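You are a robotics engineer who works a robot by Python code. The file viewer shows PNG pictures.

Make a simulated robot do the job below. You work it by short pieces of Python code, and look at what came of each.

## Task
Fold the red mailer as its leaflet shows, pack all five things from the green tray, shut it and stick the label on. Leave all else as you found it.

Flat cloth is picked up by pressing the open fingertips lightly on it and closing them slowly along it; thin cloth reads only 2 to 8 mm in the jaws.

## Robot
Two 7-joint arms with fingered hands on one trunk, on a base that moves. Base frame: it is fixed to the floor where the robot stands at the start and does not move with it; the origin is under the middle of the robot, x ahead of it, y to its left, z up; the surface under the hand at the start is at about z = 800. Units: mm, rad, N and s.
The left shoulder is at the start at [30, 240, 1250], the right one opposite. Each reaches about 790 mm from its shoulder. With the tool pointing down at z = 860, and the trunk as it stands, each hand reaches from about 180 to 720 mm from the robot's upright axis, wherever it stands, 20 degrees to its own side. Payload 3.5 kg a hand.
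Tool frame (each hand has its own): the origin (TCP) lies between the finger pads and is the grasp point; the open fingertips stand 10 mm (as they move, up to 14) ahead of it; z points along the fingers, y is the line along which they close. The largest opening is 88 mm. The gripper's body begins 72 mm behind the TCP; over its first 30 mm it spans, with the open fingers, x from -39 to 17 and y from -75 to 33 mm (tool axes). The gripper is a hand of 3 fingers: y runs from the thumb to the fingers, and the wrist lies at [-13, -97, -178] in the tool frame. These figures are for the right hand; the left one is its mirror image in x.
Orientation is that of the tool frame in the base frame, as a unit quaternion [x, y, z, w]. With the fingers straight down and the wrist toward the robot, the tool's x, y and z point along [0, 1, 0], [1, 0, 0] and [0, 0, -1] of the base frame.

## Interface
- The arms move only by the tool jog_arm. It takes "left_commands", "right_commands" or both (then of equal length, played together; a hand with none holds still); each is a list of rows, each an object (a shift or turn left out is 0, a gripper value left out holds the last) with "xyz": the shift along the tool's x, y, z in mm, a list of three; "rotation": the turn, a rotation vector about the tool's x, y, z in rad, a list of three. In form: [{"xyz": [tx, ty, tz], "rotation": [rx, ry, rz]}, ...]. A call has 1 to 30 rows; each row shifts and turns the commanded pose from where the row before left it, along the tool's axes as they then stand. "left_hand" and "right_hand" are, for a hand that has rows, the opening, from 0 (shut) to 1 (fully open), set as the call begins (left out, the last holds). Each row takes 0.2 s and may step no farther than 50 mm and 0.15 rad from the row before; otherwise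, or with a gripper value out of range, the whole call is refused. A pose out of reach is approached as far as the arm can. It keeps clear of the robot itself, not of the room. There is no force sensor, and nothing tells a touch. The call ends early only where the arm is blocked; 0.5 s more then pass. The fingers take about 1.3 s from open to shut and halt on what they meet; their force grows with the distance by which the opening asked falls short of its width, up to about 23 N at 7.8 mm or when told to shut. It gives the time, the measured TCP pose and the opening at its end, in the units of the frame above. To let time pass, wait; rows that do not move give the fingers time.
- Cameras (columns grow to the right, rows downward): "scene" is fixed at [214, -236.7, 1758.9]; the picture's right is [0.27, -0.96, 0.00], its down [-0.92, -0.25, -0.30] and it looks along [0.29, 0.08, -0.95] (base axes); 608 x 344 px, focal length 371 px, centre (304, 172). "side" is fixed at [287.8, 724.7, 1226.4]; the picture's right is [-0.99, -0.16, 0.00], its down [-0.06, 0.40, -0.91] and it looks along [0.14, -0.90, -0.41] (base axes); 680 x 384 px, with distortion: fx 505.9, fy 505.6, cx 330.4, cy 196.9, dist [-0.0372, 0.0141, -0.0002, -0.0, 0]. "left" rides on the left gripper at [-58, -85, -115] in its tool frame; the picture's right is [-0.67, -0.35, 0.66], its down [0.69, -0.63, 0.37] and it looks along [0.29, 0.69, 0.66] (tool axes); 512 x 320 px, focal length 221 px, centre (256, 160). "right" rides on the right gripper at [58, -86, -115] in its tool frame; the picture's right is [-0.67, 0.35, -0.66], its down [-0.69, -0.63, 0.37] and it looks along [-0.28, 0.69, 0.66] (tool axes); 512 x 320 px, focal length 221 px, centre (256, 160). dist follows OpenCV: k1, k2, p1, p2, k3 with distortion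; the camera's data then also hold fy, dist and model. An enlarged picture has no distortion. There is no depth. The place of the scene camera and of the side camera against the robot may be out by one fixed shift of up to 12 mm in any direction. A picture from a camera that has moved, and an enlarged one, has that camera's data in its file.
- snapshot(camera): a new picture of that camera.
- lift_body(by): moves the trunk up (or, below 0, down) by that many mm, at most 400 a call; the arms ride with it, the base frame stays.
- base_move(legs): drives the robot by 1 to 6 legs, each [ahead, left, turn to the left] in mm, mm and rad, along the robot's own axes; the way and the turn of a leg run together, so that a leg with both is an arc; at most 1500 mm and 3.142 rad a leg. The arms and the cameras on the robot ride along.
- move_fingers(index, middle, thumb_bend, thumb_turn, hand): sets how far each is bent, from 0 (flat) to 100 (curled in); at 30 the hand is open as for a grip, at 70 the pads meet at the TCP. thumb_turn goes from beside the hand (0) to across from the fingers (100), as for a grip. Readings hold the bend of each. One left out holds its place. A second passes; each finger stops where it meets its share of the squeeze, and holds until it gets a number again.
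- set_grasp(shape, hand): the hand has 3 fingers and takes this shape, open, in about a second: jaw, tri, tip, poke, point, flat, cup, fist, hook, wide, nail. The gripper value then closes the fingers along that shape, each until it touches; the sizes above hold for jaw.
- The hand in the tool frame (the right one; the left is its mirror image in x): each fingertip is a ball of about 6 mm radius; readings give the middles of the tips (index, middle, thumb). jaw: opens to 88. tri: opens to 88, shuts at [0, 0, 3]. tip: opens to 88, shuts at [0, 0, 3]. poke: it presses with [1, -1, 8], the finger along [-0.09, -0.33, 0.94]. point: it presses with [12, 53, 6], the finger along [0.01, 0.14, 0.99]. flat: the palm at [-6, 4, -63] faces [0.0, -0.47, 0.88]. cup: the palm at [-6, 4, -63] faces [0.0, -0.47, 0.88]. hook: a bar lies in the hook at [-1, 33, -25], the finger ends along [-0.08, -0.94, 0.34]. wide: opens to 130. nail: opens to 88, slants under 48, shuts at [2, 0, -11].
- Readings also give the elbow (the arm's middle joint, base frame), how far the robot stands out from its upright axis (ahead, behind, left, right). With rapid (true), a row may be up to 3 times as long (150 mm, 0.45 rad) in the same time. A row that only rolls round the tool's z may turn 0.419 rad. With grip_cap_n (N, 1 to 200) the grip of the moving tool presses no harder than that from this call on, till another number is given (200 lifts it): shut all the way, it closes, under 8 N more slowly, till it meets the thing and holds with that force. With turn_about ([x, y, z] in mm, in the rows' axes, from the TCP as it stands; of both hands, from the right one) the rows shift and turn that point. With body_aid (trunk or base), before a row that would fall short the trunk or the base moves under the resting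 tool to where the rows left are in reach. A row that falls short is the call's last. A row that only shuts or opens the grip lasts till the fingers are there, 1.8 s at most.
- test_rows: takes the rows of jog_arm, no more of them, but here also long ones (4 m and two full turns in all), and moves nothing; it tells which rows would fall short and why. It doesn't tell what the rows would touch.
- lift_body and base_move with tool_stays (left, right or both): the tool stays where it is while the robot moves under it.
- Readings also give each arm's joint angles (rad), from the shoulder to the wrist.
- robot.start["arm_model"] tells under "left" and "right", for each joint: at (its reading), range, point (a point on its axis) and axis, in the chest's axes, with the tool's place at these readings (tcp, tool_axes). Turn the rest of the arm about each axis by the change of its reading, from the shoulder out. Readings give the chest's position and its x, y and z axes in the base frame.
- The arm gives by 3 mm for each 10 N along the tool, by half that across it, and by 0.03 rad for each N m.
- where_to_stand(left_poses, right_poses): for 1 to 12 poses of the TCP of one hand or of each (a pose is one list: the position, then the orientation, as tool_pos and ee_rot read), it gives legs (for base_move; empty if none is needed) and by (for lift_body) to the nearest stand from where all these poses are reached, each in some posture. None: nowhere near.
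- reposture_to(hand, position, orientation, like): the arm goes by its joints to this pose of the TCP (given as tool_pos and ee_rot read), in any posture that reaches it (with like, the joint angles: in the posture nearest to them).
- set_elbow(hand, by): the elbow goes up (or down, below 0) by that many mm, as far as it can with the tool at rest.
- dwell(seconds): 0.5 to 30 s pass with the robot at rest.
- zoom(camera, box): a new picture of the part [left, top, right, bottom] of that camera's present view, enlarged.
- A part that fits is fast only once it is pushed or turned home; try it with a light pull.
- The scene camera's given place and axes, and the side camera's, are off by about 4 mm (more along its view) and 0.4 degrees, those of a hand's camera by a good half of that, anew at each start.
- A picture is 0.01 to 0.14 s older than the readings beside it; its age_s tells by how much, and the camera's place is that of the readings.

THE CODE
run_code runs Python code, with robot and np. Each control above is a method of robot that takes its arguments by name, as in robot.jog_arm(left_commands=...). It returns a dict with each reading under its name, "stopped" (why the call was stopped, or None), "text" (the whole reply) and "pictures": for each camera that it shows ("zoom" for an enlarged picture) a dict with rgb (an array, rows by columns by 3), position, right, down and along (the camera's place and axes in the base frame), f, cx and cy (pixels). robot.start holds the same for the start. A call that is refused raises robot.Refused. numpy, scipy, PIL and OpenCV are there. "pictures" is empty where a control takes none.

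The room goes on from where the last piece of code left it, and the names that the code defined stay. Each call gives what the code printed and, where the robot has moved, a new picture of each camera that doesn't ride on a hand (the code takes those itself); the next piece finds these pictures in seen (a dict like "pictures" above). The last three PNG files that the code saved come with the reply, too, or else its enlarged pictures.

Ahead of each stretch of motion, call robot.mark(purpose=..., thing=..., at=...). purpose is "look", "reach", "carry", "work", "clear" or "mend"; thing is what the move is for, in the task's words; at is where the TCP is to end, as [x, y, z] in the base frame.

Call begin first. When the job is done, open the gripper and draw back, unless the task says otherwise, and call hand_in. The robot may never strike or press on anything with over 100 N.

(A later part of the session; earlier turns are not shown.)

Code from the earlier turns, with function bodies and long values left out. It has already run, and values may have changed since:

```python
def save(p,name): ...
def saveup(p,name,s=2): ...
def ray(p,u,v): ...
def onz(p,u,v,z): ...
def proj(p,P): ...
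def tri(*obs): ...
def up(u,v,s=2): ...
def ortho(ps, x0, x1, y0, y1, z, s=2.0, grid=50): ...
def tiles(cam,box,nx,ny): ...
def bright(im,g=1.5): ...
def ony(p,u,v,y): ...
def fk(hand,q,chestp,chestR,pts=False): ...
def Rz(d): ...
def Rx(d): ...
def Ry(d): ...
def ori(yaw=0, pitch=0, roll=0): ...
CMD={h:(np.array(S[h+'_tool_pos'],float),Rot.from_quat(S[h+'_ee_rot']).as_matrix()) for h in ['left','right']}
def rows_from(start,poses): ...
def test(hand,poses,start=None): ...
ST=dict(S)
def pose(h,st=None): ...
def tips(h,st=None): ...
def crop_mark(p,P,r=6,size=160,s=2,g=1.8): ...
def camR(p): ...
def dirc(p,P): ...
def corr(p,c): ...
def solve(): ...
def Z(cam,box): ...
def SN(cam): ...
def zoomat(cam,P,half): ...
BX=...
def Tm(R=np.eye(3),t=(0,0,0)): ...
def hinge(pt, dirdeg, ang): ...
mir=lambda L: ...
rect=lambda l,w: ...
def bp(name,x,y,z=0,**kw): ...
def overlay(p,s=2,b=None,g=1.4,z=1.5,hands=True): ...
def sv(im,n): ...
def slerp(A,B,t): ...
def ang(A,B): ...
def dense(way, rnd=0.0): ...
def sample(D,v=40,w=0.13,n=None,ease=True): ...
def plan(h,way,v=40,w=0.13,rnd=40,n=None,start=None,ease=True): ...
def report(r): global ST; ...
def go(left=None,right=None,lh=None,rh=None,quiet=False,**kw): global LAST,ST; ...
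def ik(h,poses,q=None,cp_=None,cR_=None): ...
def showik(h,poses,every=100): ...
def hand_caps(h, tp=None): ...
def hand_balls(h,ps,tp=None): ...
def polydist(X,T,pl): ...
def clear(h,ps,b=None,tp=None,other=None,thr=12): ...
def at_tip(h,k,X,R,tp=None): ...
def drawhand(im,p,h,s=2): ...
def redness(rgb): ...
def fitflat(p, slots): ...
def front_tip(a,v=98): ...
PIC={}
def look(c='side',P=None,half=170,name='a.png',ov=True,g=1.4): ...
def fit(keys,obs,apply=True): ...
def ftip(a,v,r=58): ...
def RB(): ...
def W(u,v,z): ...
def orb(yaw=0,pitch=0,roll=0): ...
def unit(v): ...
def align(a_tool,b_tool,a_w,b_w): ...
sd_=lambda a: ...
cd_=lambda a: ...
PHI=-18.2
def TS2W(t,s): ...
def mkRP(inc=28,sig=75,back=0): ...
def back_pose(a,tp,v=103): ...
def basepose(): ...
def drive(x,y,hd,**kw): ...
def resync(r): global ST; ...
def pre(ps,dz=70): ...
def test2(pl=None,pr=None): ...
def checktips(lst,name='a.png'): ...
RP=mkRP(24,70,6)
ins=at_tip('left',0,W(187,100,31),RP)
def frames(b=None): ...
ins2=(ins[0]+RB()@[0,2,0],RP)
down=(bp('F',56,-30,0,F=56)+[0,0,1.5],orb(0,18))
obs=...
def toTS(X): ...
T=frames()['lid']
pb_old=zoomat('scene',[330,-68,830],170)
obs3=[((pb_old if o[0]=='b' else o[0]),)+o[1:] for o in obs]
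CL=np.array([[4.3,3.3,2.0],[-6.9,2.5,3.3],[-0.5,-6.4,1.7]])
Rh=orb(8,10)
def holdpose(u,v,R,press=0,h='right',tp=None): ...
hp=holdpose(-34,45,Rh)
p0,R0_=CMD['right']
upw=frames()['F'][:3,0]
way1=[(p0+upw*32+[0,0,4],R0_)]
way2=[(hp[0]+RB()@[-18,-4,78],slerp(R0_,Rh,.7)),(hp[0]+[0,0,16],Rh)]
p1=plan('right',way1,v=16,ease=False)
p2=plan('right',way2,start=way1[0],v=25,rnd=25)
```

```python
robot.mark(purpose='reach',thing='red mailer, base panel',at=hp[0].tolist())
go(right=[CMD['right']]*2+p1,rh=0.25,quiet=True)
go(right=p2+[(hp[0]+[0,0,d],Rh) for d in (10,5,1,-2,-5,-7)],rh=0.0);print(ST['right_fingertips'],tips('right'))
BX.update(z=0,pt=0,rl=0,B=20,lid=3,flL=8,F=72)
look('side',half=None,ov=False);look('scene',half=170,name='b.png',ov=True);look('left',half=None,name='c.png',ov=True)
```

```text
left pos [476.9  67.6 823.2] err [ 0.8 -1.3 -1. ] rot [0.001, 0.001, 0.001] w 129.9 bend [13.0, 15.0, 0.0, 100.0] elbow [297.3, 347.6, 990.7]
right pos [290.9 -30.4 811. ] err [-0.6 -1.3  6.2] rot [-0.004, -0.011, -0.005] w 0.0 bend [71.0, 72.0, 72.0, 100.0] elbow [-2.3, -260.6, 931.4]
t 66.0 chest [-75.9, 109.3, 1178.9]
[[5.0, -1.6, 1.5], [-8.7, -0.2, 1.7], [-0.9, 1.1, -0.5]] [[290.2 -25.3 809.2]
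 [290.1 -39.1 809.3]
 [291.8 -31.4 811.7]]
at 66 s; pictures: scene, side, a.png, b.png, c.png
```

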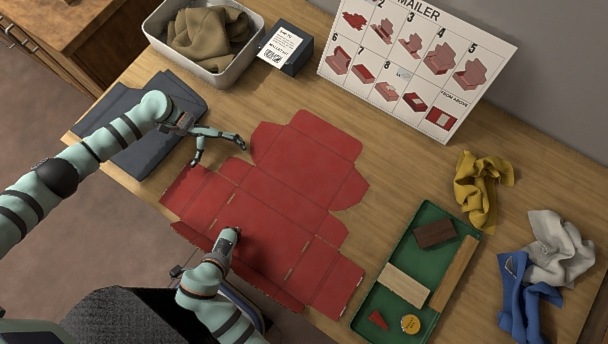

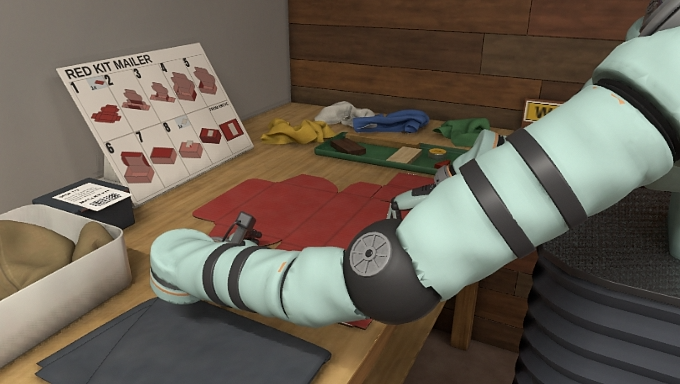

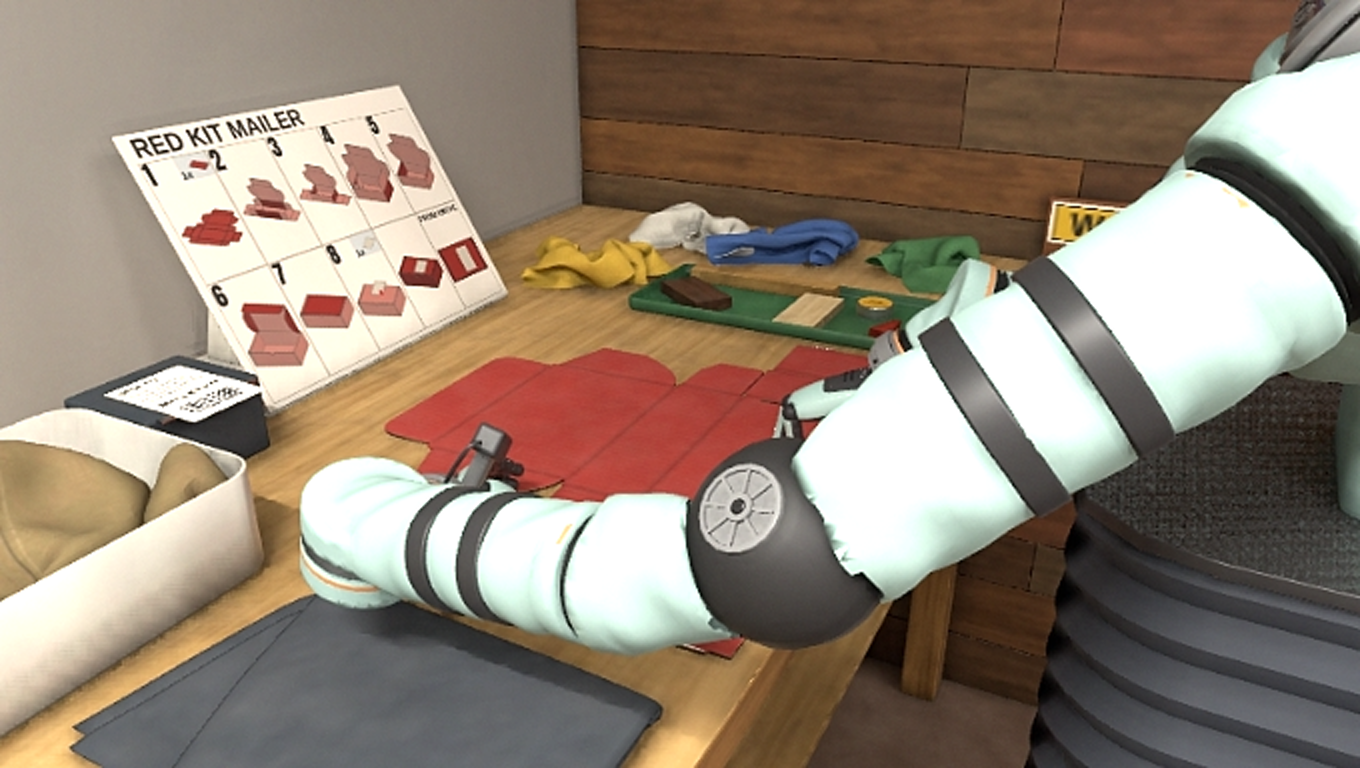

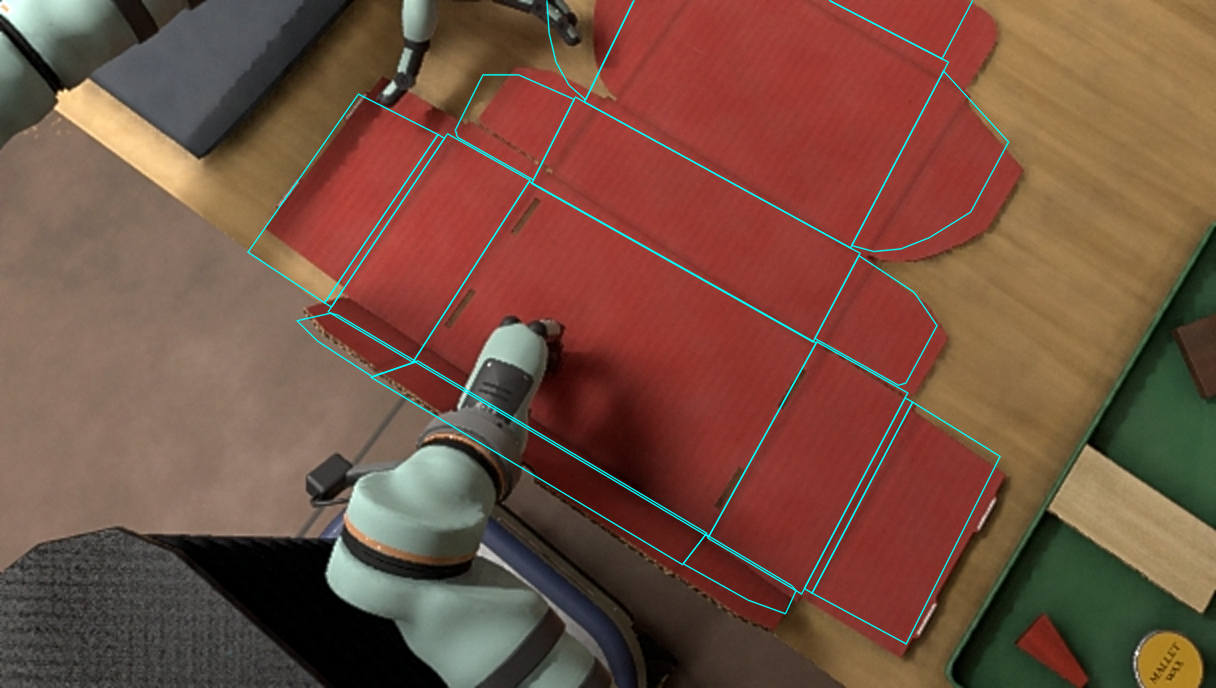

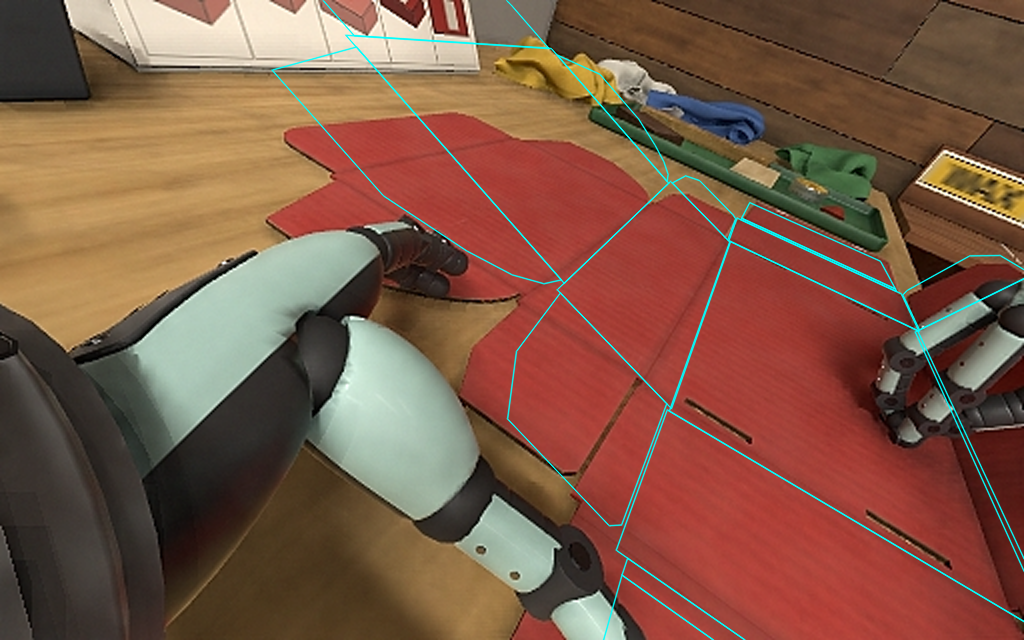

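```python
BX.update(B=0,lid=0,flL=0,th=-.3)
obs=[('b','base',(56.2,117.1),(538,199)),('b','base',(-56.2,117.1),(447,326)),('b','base',(-56.2,-117.1),(718,506)),
('b','iL',(71,70.5),(266,229)),('b','iL',(71,-70.5),(383,77)),('b','iR',(71,70.5),(1005,475)),('b','iR',(71,-70.5),(903,657)),('b','eBL',(72,-54),(515,69)),('b','eBR',(72,54),(948,339)),
('b','flR',(63,120),(1023,173)),('b','lid',(150,-112.5),(970,95)),('b','lid',(0,112.5),(615,98)),('b','eFR',(72,-54),(784,620)),('b','eFL',(72,54),(303,312)),
('c','flL',(63,-120),(267,219)),('c','base',(56.2,117.1),(686,401)),('c','base',(-56.2,117.1),(949,564))]
fit(['x','y','th','F'],obs);print(toTS([BX['x'],BX['y'],0]),np.degrees(BX['th']))
def inbox(X): return RB().T@(np.array(X)-W(0,0,0))
print([inbox(t) for t in tips('right')],[inbox(t) for t in tips('left')])
look('scene',half=170,name='b.png');look('right',half=None,name='c.png')
```

```text
{'x': 318.3, 'y': -87.5, 'th': -0.2968, 'F': 67.0} res mm [0.7 0.7 0.9 0.4 0.5 1.3 1.3 0.7 0.7 2.9 0.4 2.8 5.  5.8 1.2 2.5 3.9]
[329.8  16.3   0. ] -17.00688415317001
[array([-45.2,  51.3,   9.2]), array([-41.2,  38.1,   9.3]), array([-41.8,  45.9,  11.7])] [array([167.1, 159.9,  29.9]), array([171.4, 164. ,  17.5]), array([ 55.7, 245.7,  33.1])]
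at 66 s; pictures: b.png, c.png
```

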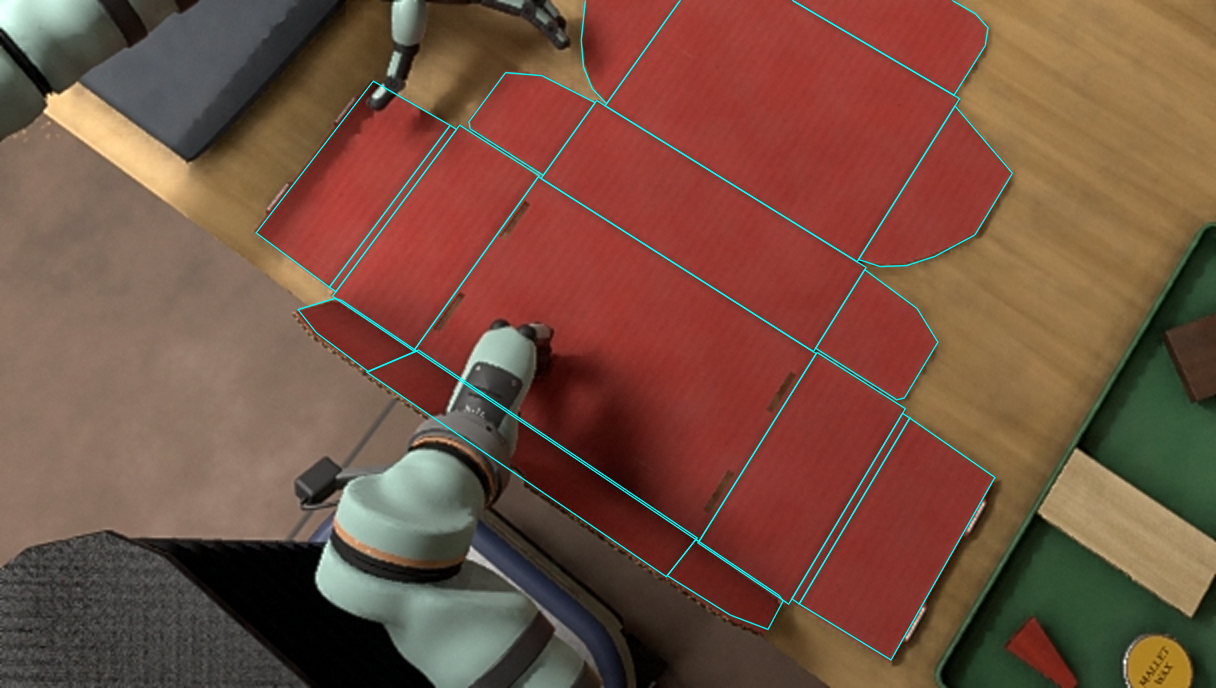

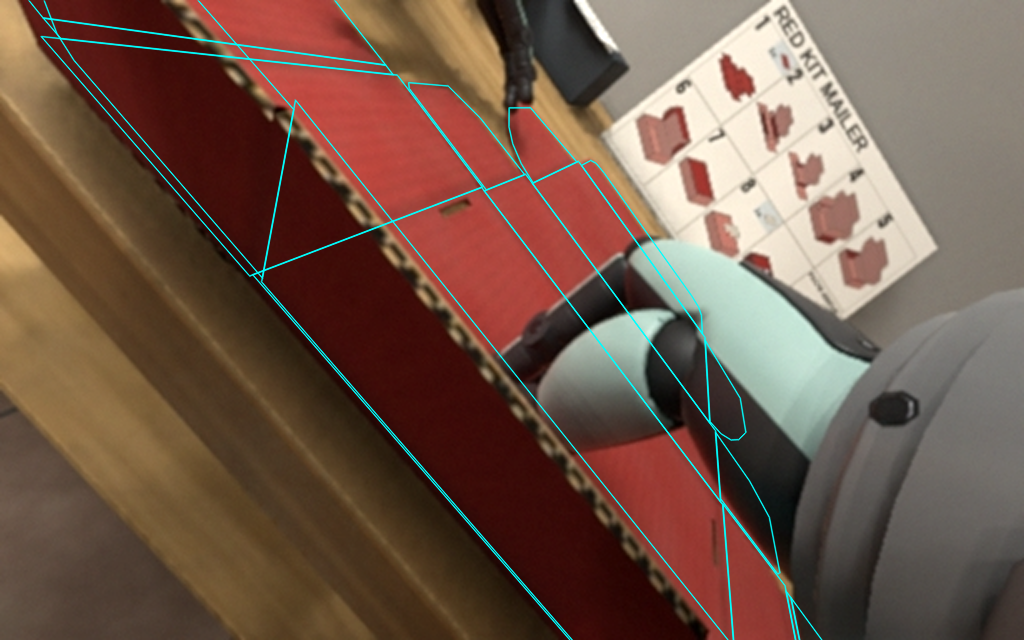

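```python
BX['F']=64
def lidgrip(b,r=112,v=117,psi=10,roll_a=None,n=0.):
    T=frames({**BX,**b});P=(T['lid']@np.array([r-73,v,n,1]))[:3]
    Q=T['lid'][:3,:3] if roll_a is None else frames({**BX,**b,'B':roll_a,'lid':0})['lid'][:3,:3]
    z=np.array([sd_(psi),-cd_(psi),0]);y=np.array([0,0,-1.])
    return P,Q@np.array([np.cross(y,z),y,z]).T
LO=[[-5,6,3],[9,6,3],[0,-62,-4]]
def swing(a,tp=LO,b0={}):
    r=np.interp(a,[25,140],[112,94]);psi=np.interp(a,[25,90,140],[10,-8,-14]);ra=min(a,np.interp(a,[60,100,140],[60,78,88]))
    b={**b0,'B':a,'lid':np.interp(a,[0,25,140],[0,6,6])}
    P,R=lidgrip(b,r,117,psi,ra);T=frames({**BX,**b})['lid']
    n=max(T[:3,2]@(P+R@np.array(t)-T[:3,3]) for t in tp[:2])
    return (P-T[:3,2]*(n+7.5),R),b
keep=dict(BX);c=TS2W(318,22);BX.update(x=c[0],y=c[1],th=np.radians(-16));BXT=dict(BX);print(c)
hp=holdpose(-34,45,orb(8,10))
path=[]
for a in [25,40,60,80,100,115,125,135]:
    q,b=swing(a);path.append(q);print(a,q[0],clear('left',q,b,LO,other=('right',hp,CL),thr=14),'|',clear('right',hp,b,CL,thr=10))
BX.update(keep)
LIFT={'x':BX['x']-32,'y':BX['y']+18,'z':90,'rl':7,'pt':14.5}
g=lidgrip(LIFT);sb=(g[0]+RB()@[-10,105,10],g[1])
pl=plan('left',[(CMD['left'][0]+RB()@[-5,55,45],slerp(CMD['left'][1],sb[1],.35)),sb],w=.14)
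print(len(pl),[clear('left',q,thr=15) for q in pl])
o=ik('left',pl+[g]+path)
for q,e,w,err in o[-10:]:print(np.round(q,2).tolist(),e,w,round(err,3))
print(test2(pl+[g]+path))
```

```text
[309.  -78.4]
25 [511.7 -14.8 850.4] lid:mid3 -0.2; flL:mid3 -0.2; table:palm 7.4 | base:th3 -0.4; table:th3 2.6
40 [494.7 -10.  873.1] lid:mid3 -0.2; flL:mid3 -0.2 | base:th3 -0.4; table:th3 2.6
60 [465.1  -1.5 894.3] lid:mid3 -0.0; flL:mid3 -0.2 | base:th3 -0.4; table:th3 2.6
80 [433.3   7.7 903.4] lid:mid3 0.2; flL:mid3 -0.2 | base:th3 -0.4; table:th3 2.6
100 [401.4  16.8 901.4] B:mid3 11.2; lid:mid3 0.5; flL:mid3 -0.2; eBL:mid3 13.1 | base:th3 -0.4; table:th3 2.6
115 [380.   22.9 893.6] B:mid3 8.6; lid:mid3 0.6; flL:th1 -2.9; eBL:mid3 10.4 | base:th3 -0.4; table:th3 2.6
125 [367.2  26.6 885.6] B:mid3 7.1; lid:mid3 0.7; flL:th1 -9.0; eBL:mid3 8.8 | base:th3 -0.4; table:th3 2.6
135 [355.9  29.8 875.9] B:mid3 5.8; lid:mid3 0.8; flL:th1 -13.0; eBL:mid3 7.5 | base:th3 -0.4; lid:palm -8.7; tuck:wrist -15.8; table:th3 2.6
17 ['table:mid3 12.7', 'table:mid3 13.1', 'table:mid3 13.5', 'table:mid3 13.4', 'table:mid3 11.8', 'table:mid3 9.2', 'table:mid3 6.1', 'table:mid3 3.0', 'table:mid3 -0.1', 'table:mid2 -3.0', 'table:mid2 -5.4', 'table:mid2 -7.1', 'table:mid3 -7.6', 'table:mid3 -7.2', 'table:mid3 -5.9', 'table:idx3 -4.4', 'table:idx3 -3.8']
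[0.97, 0.92, -1.02, 1.11, 2.51, -1.32, 2.32] [ 330.8  406.7 1077.3] [554.  247.1 992.5] 0.0
[1.07, 0.72, -1.1, 1.06, 2.39, -1.17, 2.42] [ 341.6  341.  1065.9] [532.9 143.7 982.4] 0.0
[0.78, 0.7, -0.87, 1.22, 2.1, -0.59, 1.67] [ 299.   378.1 1004.1] [482.2 173.5 919.8] 0.0
[0.69, 0.74, -0.8, 1.38, 1.99, -0.48, 1.46] [285.7 399.9 996.5] [460.4 182.5 927.6] 0.001
[0.57, 0.76, -0.71, 1.55, 1.84, -0.35, 1.16] [261.5 423.7 981.6] [426.9 194.4 931. ] 0.0
[0.54, 0.86, -0.78, 1.72, 1.58, -0.22, 1.24] [259.  449.7 995.8] [396.7 203.6 941.4] 0.0
[0.42, 0.85, -0.73, 1.84, 1.21, -0.2, 1.36] [233.5 465.3 982.3] [362.5 212.7 937.1] 0.0
[0.32, 0.82, -0.67, 1.89, 1.1, -0.21, 1.34] [209.4 471.8 967.5] [339.6 218.7 928.7] 0.0
[0.27, 0.8, -0.66, 1.92, 1.04, -0.2, 1.3] [195.6 475.1 960.5] [325.6 222.1 920.4] 0.0
[0.23, 0.79, -0.66, 1.93, 0.98, -0.17, 1.25] [183.7 477.7 955. ] [313.  225.2 910.2] 0.0
every row is in reach
at 66 s; pictures: scene, side
```

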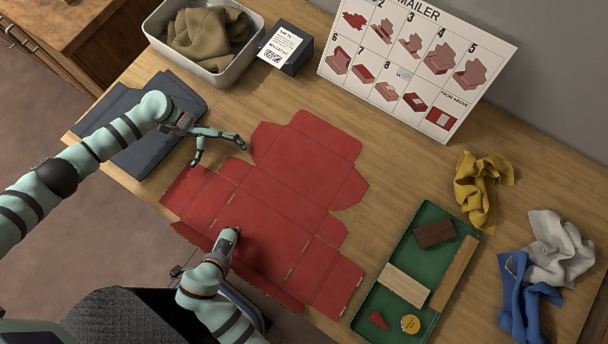

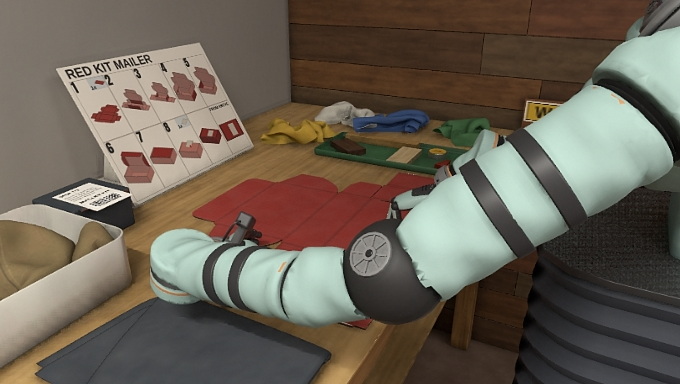

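```python
HALF_L=np.array([[-5,32,3],[9,33,3],[0,-33,4]])
pin0=(bp('F',56,-35,0),orb(0,16))
pa=[(CMD['right'][0]+[0,0,45],CMD['right'][1]),(pin0[0]+RB()@[8,0,42],pin0[1])]
pr=plan('right',pa,v=25,rnd=20);pr2=plan('right',[pin0],v=18,start=pa[-1])
sb=(g[0]+RB()@[-10,112,12],g[1])
pl=plan('left',[(CMD['left'][0]+RB()@[-5,50,55],slerp(CMD['left'][1],sb[1],.3)),sb],w=.15)
k=len(pr)
print([clear('left',q,tp=HALF_L if i>5 else None,thr=10) for i,q in enumerate(pl)]);print([clear('right',q,tp=CL,thr=8) for q in pr])
lift=(pin0[0]+RB()@[-10,0,112],RB()@Rx(8)@ori(0,8))
t=test2(pl,pr+pr2);print(t,len(pl),k)
if 'short' not in t:
    robot.mark(purpose='mend',thing='red mailer, front wall',at=pin0[0].tolist())
    go(left=pl[:k+2],right=plan('right',pa,v=25,rnd=20,n=k+2),lh=0.42,rh=0.36,quiet=True)
    go(left=pl[k+2:],right=plan('right',[pin0],v=18,n=5))
    look('scene',half=170,name='b.png');look('right',half=None,name='c.png')
```

```text
['', '', '', '', '', '', '', '', '', '', '', '', '', '', '', '']
['base:th3 5.9', '', '', '', '', '']
every row is in reach 16 6
left pos [521.1  97.1 866.7] err [-0.3 -0.  -3.4] rot [0.004, 0.004, -0.005] w 55.3 bend [45.0, 45.0, 45.0, 100.0] elbow [330.3, 412.2, 1079.5]
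right pos [231.8 -23.5 850.9] err [-0.1  1.  -0.9] rot [-0.002, 0.003, -0.0] w 28.6 bend [56.0, 56.0, 57.0, 100.0] elbow [-48.4, -225.8, 899.5]
t 70.2 chest [-72.9, 110.3, 1178.4]
at 70 s; pictures: scene, side, b.png, c.png
```

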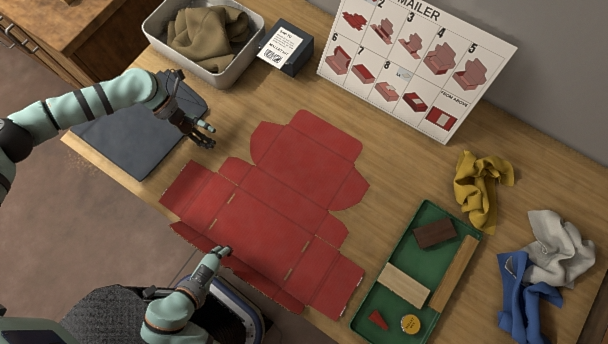

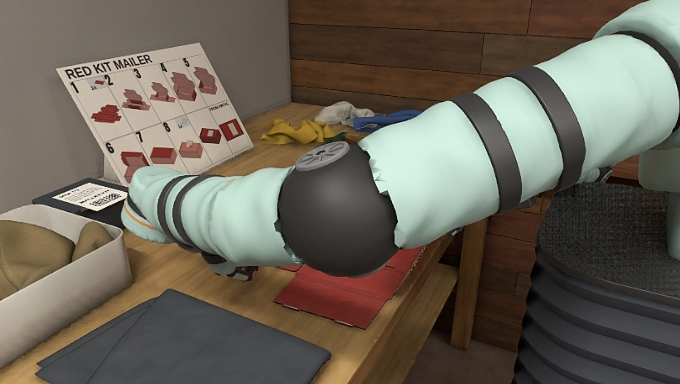

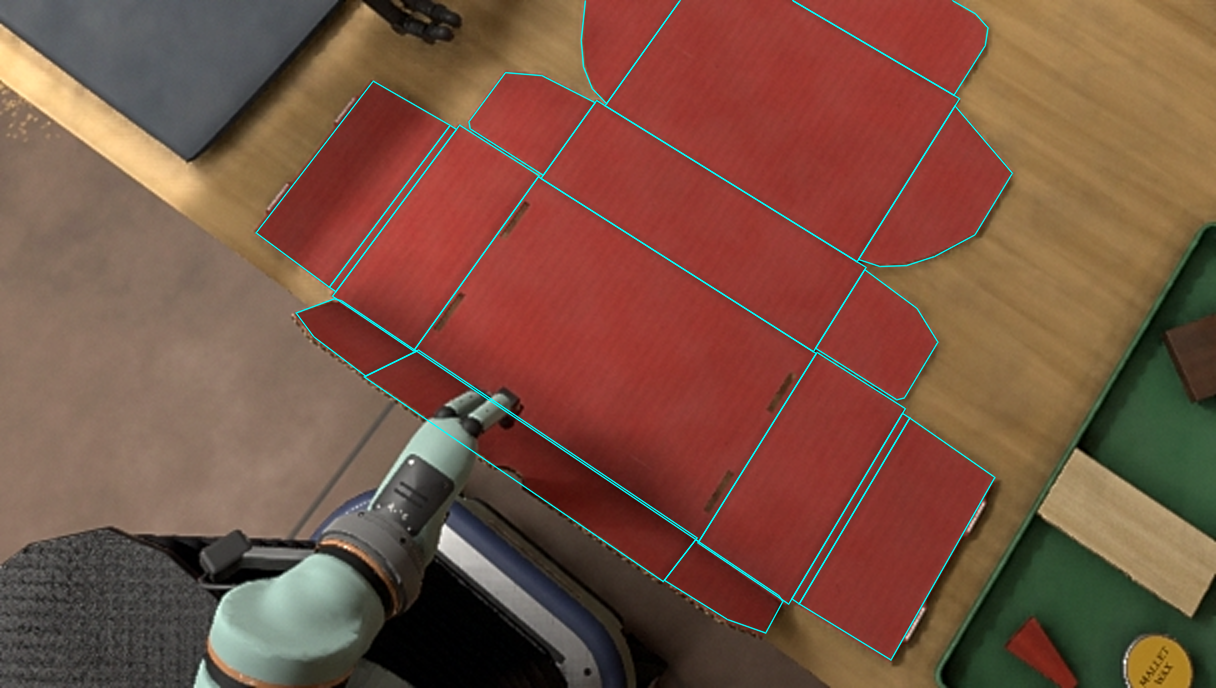

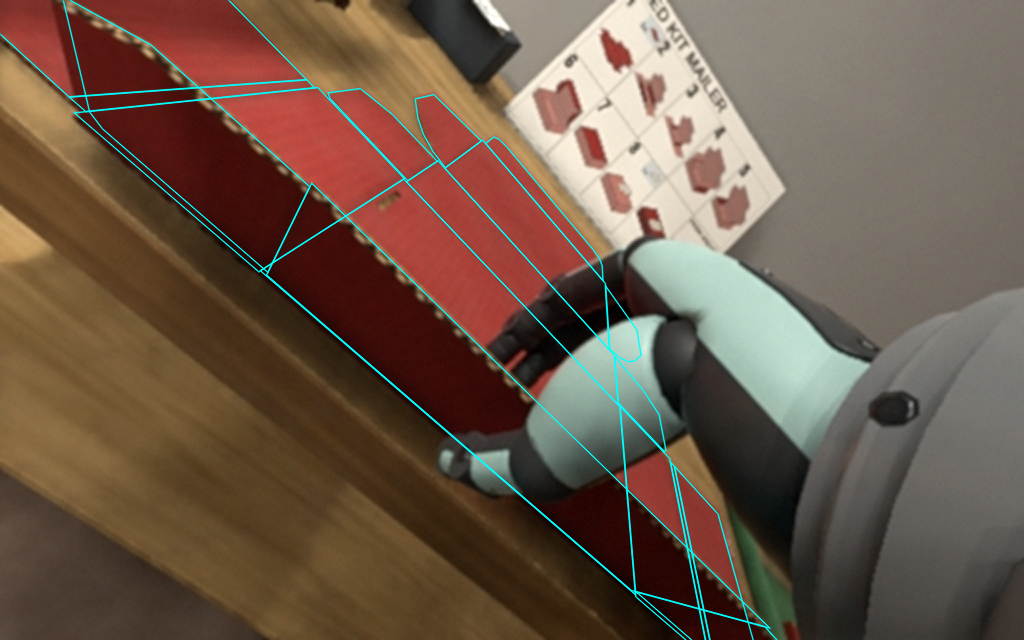

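```python
robot.mark(purpose='work',thing='red mailer, lift to reach the lid',at=lift[0].tolist())
go(right=[CMD['right']],rh=0.0,quiet=True)
go(right=plan('right',[(pin0[0]+[0,0,20],pin0[1]),lift],v=25))
FLAT=dict(BX);BX.update(x=BX['x']-20,y=BX['y']+12,z=88,rl=7,pt=14.5,F=66)
look('scene',half=170,name='b.png');look('left',half=None,name='c.png')
```

```text
left pos [521.3  96.9 866.8] err [-0.1 -0.2 -3.3] rot [0.003, -0.0, -0.004] w 55.3 bend [45.0, 45.0, 45.0, 100.0] elbow [329.7, 408.0, 1077.0]
right pos [221.6 -23.7 962.7] err [-0.8 -2.1 -1.1] rot [-0.002, -0.001, -0.005] w 0.0 bend [70.0, 71.0, 70.0, 100.0] elbow [-37.0, -119.5, 887.2]
t 73.4 chest [-72.9, 111.8, 1180.5]
at 73 s; pictures: scene, side, b.png, c.png
```

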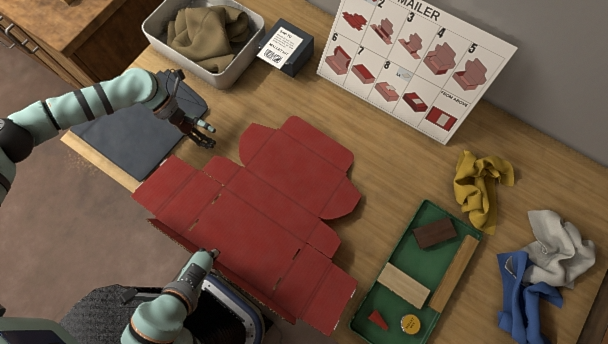

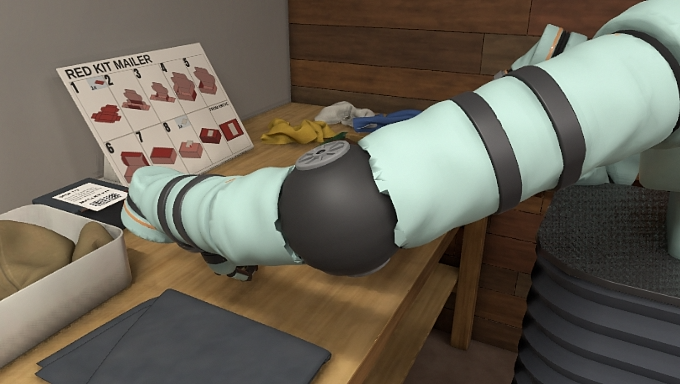

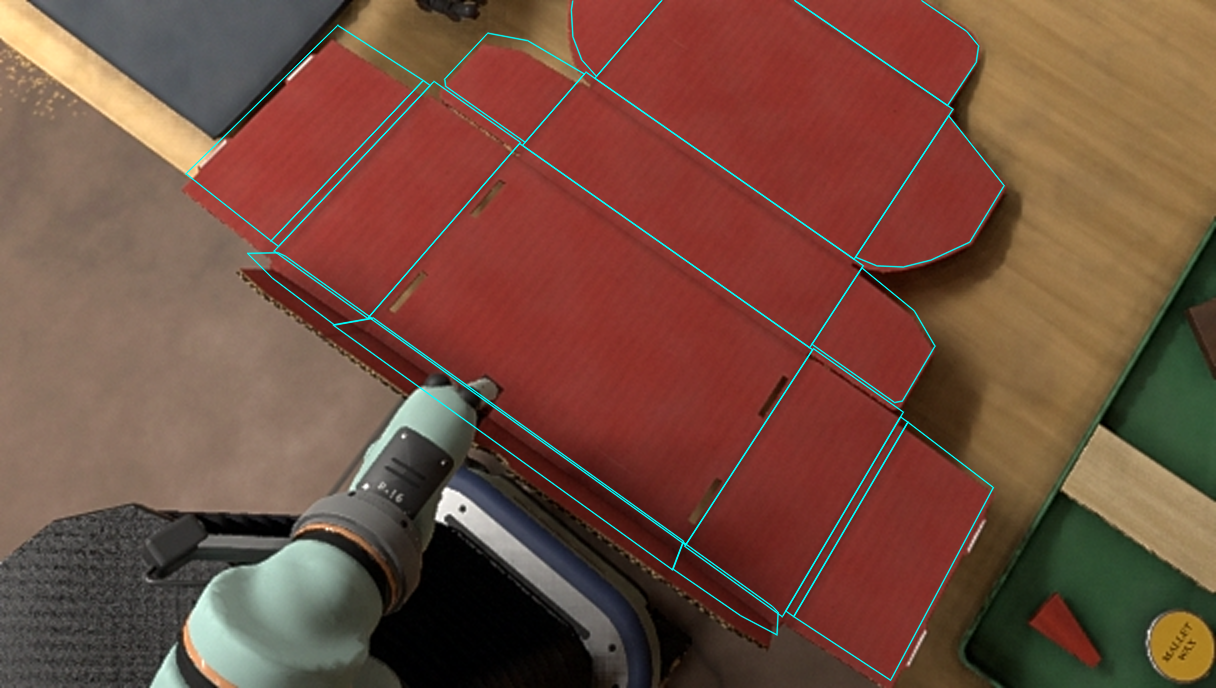

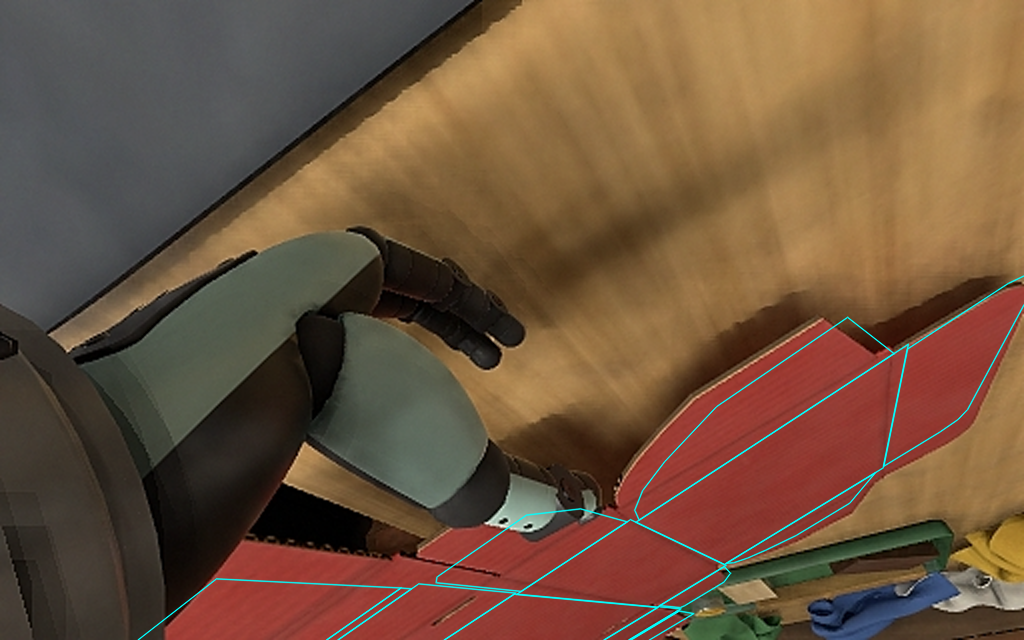

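```python
obs=[('b','base',(56.2,117.1),(502,182)),('b','base',(-56.2,117.1),(392,311)),('b','base',(56.2,-117.1),(785,377)),('b','base',(-56.2,-117.1),(691,520)),
('b','iL',(71,70.5),(183,190)),('b','iL',(71,-70.5),(333,40)),('b','iR',(71,70.5),(992,491)),('b','iR',(71,-70.5),(889,687)),('b','eBL',(72,-54),(486,44)),('b','eBR',(72,54),(936,349)),
('b','flR',(63,120),(1005,187)),('b','eFL',(72,54),(237,272)),('b','eFR',(72,-54),(768,647)),
('c','flL',(63,-120),(824,320)),('c','flL',(63,-64),(694,398)),('c','eBL',(72,-7),(418,555))]
BX.update(B=1.8,lid=1.8)
fit(['x','y','th','z','rl','pt','F'],obs)
g=lidgrip({},112,114,10);print(g[0],bp('tuck',67,-88))
pl=plan('left',[(g[0]+RB()@[-8,45,3],g[1]),g],v=28,rnd=30)
print([clear('left',q,thr=10) for q in pl]);print(test2(pl))
look('scene',half=170,name='b.png');look('left',half=None,name='c.png')
```

```text
{'x': 292.0, 'y': -73.6, 'th': -0.2936, 'z': 84.1, 'rl': 5.1, 'pt': 14.9, 'F': 61.2} res mm [0.6 1.5 1.  0.8 0.5 1.3 0.9 0.3 3.2 2.8 1.1 0.3 0.4 0.4 1.9 1.2]
[502.7 -19.1 851.6] [ 606.9 -261.9  799.5]
['', '', '', 'table:mid1 6.7', 'table:mid1 4.8', 'table:mid1 4.2']
every row is in reach
at 73 s; pictures: scene, side, b.png, c.png
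```

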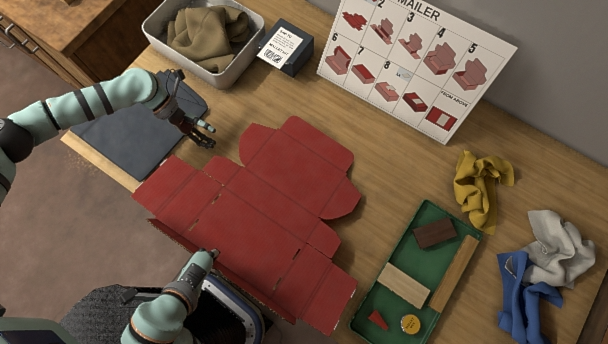

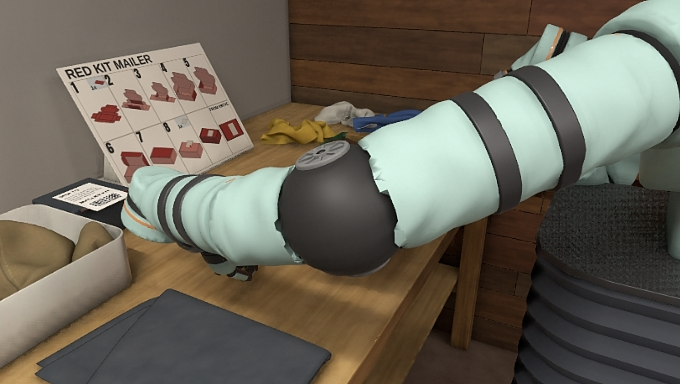

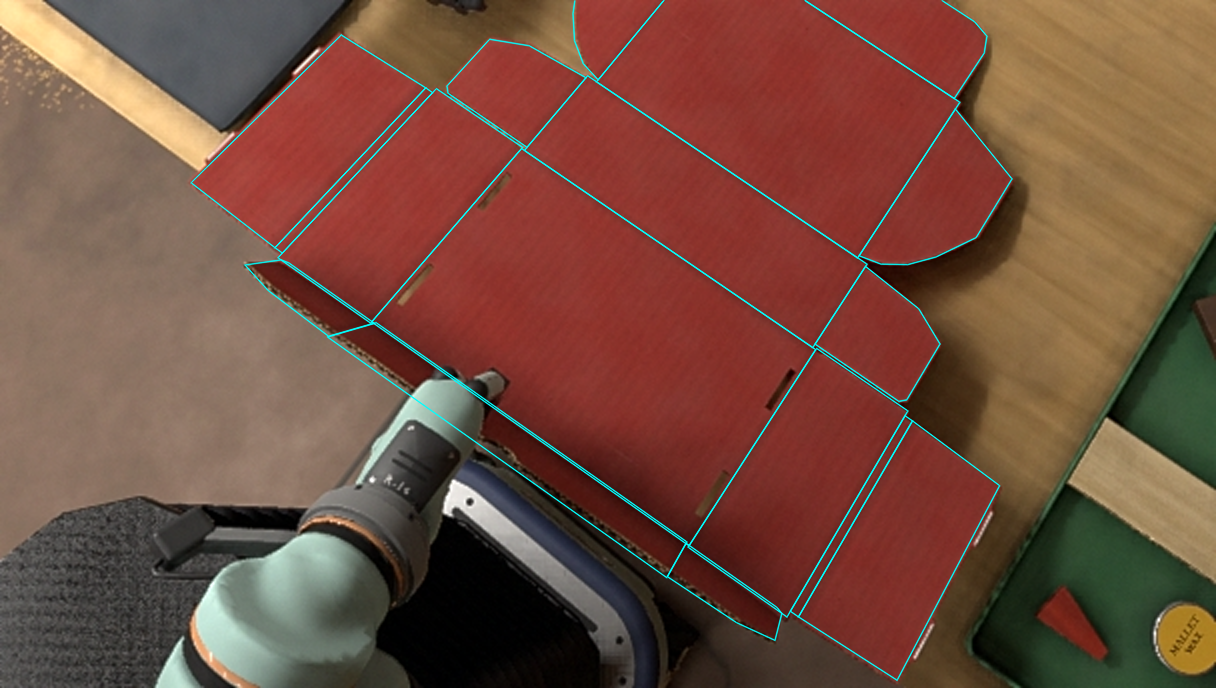

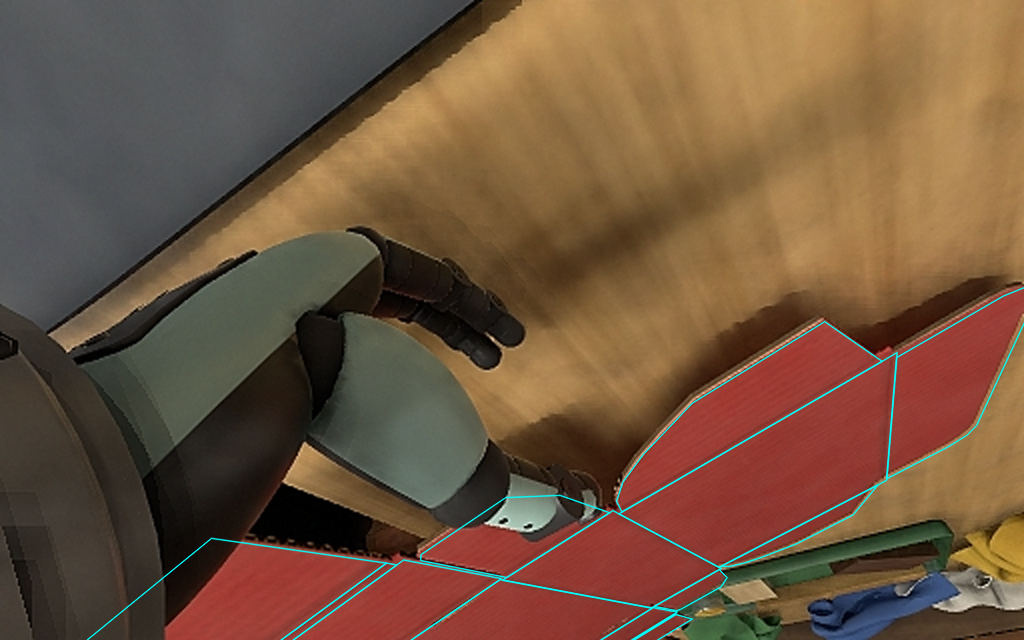

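```python
g2=(g[0]+[0,0,7],g[1])
robot.mark(purpose='reach',thing='red mailer, lid and back wall',at=g2[0].tolist())
go(left=plan('left',[(g2[0]+RB()@[-8,45,3],g[1]),g2],v=28,rnd=30),lh=0.33,quiet=True)
go(left=[CMD['left']],lh=0.0);print(ST['left_fingertips'])
def rel(k,ps):
    T=frames()[k];return T[:3,:3].T@(ps[0]-T[:3,3]),T[:3,:3].T@ps[1]
def unrel(k,q,b):
    T=frames({**BX,**b})[k];return T[:3,:3]@q[0]+T[:3,3],T[:3,:3]@q[1]
qR=rel('F',CMD['right']);qL=rel('lid',CMD['left']);qL[0][2]=0;print(qR[0],qL[0])
tilt=12;END={'x':BXT['x'],'y':BXT['y'],'th':BXT['th'],'z':76.5*sd_(tilt)+0.5,'rl':0,'pt':-tilt,'F':66,'B':-1,'lid':-1}
START=dict(BX);pl=[];pr=[];R_r0=CMD['right'][1];R_r1=Rz(np.degrees(END['th']))@ori(0,20)
for f in [.06,.18,.33,.5,.66,.8,.9,.96,1]:
    b={k:START[k]*(1-f)+END[k]*f for k in END};b['z']+=0
    a=unrel('lid',qL,b);pl.append((a[0]+[0,0,5*(1-f)+2],a[1]));pr.append((unrel('F',qR,b)[0],slerp(R_r0,R_r1,f)))
print([clear('left',q,b,thr=5) for q in pl[-1:]],pl[-1][0],pr[-1][0]);t=test2(pl,pr);print(t)
if 'short' not in t:
    robot.mark(purpose='carry',thing='red mailer',at=pr[-1][0].tolist())
    go(left=pl,right=pr);BX.update(END)
look('scene',half=170,name='b.png');look('left',half=None,name='c.png')
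```

```text
left pos [501.7 -20.7 857. ] err [-1.  -1.6 -1.6] rot [0.006, 0.003, 0.004] w 0.1 bend [71.0, 70.0, 70.0, 100.0] elbow [343.3, 340.7, 1061.5]
right pos [222.  -23.3 962.6] err [-0.4 -1.7 -1.2] rot [-0.005, -0.001, -0.005] w 0.0 bend [70.0, 71.0, 70.0, 100.0] elbow [-32.5, -121.5, 888.4]
t 77.2 chest [-72.6, 111.4, 1180.0]
[[-4.6, 3.7, 2.3], [9.4, 4.3, 4.3], [0.4, -5.7, 1.9]]
[ 56.3 -34.4   5.2] [ 37.6 114.6   0. ]
['lid:idx3 -5.5; flL:idx3 -6.0'] [517.  -18.9 856.3] [218.7 -16.8 850.6]
every row is in reach
left pos [516.1 -19.1 852.6] err [-0.9 -0.2 -3.7] rot [0.003, 0.003, -0.0] w 0.1 bend [71.0, 70.0, 70.0, 100.0] elbow [315.0, 367.8, 1024.6]
right pos [219.8 -15.1 848.8] err [ 1.1  1.7 -1.8] rot [-0.001, -0.005, -0.003] w 0.0 bend [70.0, 71.0, 70.0, 100.0] elbow [-46.1, -232.9, 903.6]
t 79.7 chest [-73.2, 109.4, 1179.3]
at 80 s; pictures: scene, side, b.png, c.png
```

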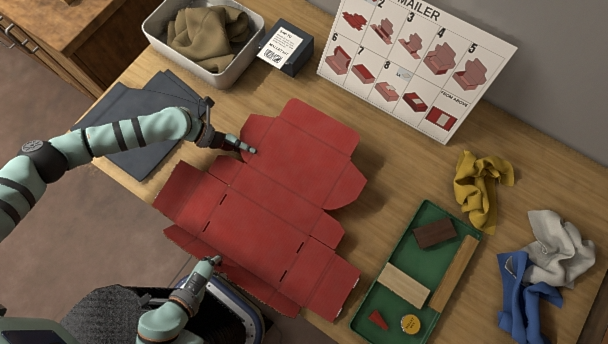

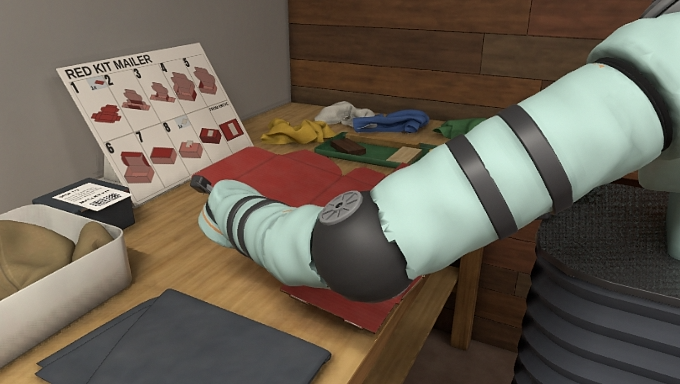

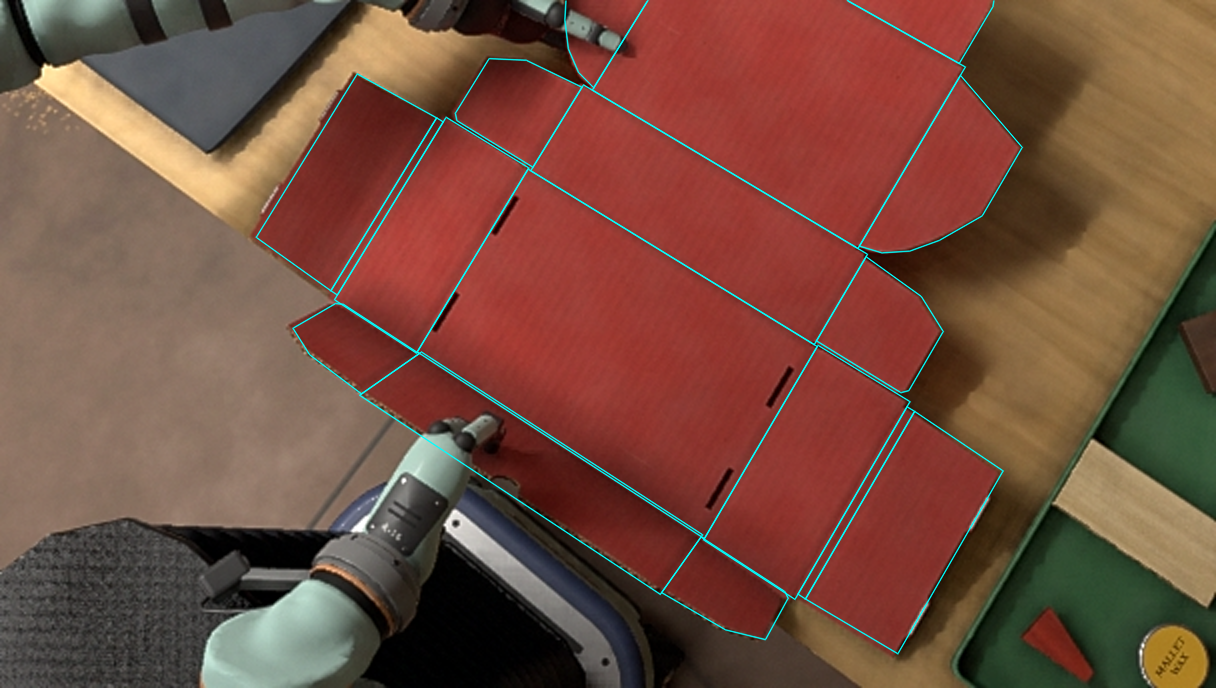

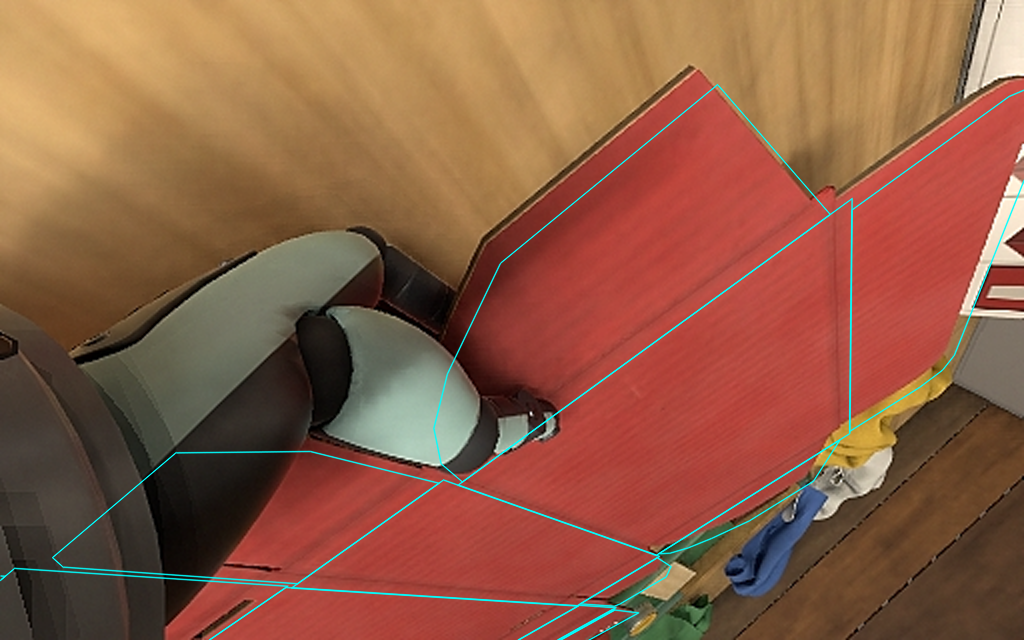

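```python
BX.update(x=BX['x']-1.5,y=BX['y']+1.5)
Rh=orb(8,10);hp=holdpose(-33,45,Rh)
p0,R0_=CMD['right'];upw=frames()['F'][:3,0]
way1=[(p0+upw*30+[0,0,6],R0_)]
way2=[(hp[0]+RB()@[-20,-4,78],slerp(R0_,Rh,.7)),(hp[0]+[0,0,18],Rh)]
p1=plan('right',way1,v=16,ease=False);p2=plan('right',way2,start=way1[0],v=25,rnd=25)
FL={'z':0,'pt':0,'rl':0}
gl=unrel('lid',qL,{**FL,'B':26,'lid':6});print(gl[0],CMD['left'][0])
pl=[CMD['left']]*len(p2)+[(CMD['left'][0]*(1-f)+gl[0]*f,slerp(CMD['left'][1],gl[1],f)) for f in (0,.2,.45,.7,.9,1)]
robot.mark(purpose='reach',thing='red mailer, base panel',at=hp[0].tolist())
go(right=[CMD['right']]*2+p1,rh=0.25,quiet=True)
go(left=pl,right=p2+[(hp[0]+[0,0,d],Rh) for d in (11,6,2,-2,-6,-8.5)],rh=0.0);print(ST['right_fingertips'],tips('right'))
BX.update(z=0,pt=0,rl=0,B=24,lid=6)
look('scene',half=170,name='b.png');look('left',half=None,name='c.png');look('right',half=None,name='a.png')
```

```text
[506.3 -14.7 853.4] [517.  -18.9 856.3]
time_s: 84.3
left_tool_pos: [516.7, -16.7, 851.6]
left_ee_rot: [-0.109, -0.687, 0.717, -0.036]
left_width: 0.1
left_shape: wide
left_bend: [71.0, 70.0, 70.0, 100.0]
left_fingertips: [[-6.4, 2.6, 2.1], [9.7, 4.2, 4.1], [1.0, -5.1, 1.8]]
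left_joint angles: [0.855, 0.709, -0.904, 1.182, 2.138, -0.77, 1.95]
left_elbow: [317.1, 366.3, 1019.4]
right_tool_pos: [289.9, -24.8, 840.1]
right_ee_rot: [0.756, 0.651, 0.046, 0.052]
right_width: 10.5
right_shape: jaw
right_bend: [67.0, 71.0, 60.0, 100.0]
right_fingertips: [[4.8, 8.1, 3.9], [-8.9, 4.0, 2.0], [-1.5, -19.4, 3.5]]
right_joint angles: [0.606, 0.344, -1.031, 2.07, 0.538, -1.899, 1.651]
right_elbow: [7.1, -245.6, 923.7]
left joints allow a turn about the tool's z of: [1.92, -0.698]
right joints allow a turn about the tool's z of: [0.698, -5.585]
trunk travel left (down, up): [-255.0, 199.0]
robot x, y, heading: [-78.7, 113.6, -0.381]
stands out: [618.0, 255.0, 459.0, 364.0]
chest position: [-72.7, 109.2, 1179.0]
chest axes: [[0.9232, -0.3684, -0.1098], [0.3706, 0.9288, -0.0006], [0.1022, -0.0402, 0.9939]]
stopped in row 9 (right hand): the arm was blocked; the commanded pose is now the measured one
STOPPED stopped in row 9 (right hand): the arm was blocked; the commanded pose is now the measured one
left pos [516.7 -16.7 851.6] err [10.4 -2.  -1.8] rot [0.1, 0.334, 0.002] w 0.1 bend [71.0, 70.0, 70.0, 100.0] elbow [317.1, 366.3, 1019.4]
right pos [289.9 -24.8 840.1] err [ 1.8 -0.2 36.8] rot [0.007, 0.035, -0.009] w 10.5 bend [67.0, 71.0, 60.0, 100.0] elbow [7.1, -245.6, 923.7]
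t 84.3 chest [-72.7, 109.2, 1179.0]
[[4.8, 8.1, 3.9], [-8.9, 4.0, 2.0], [-1.5, -19.4, 3.5]] [[299.1 -21.3 837.4]
 [292.8 -34.2 838.7]
 [271.2 -23.5 833.9]]
at 85 s; pictures: scene, side, b.png, c.png, a.png
```

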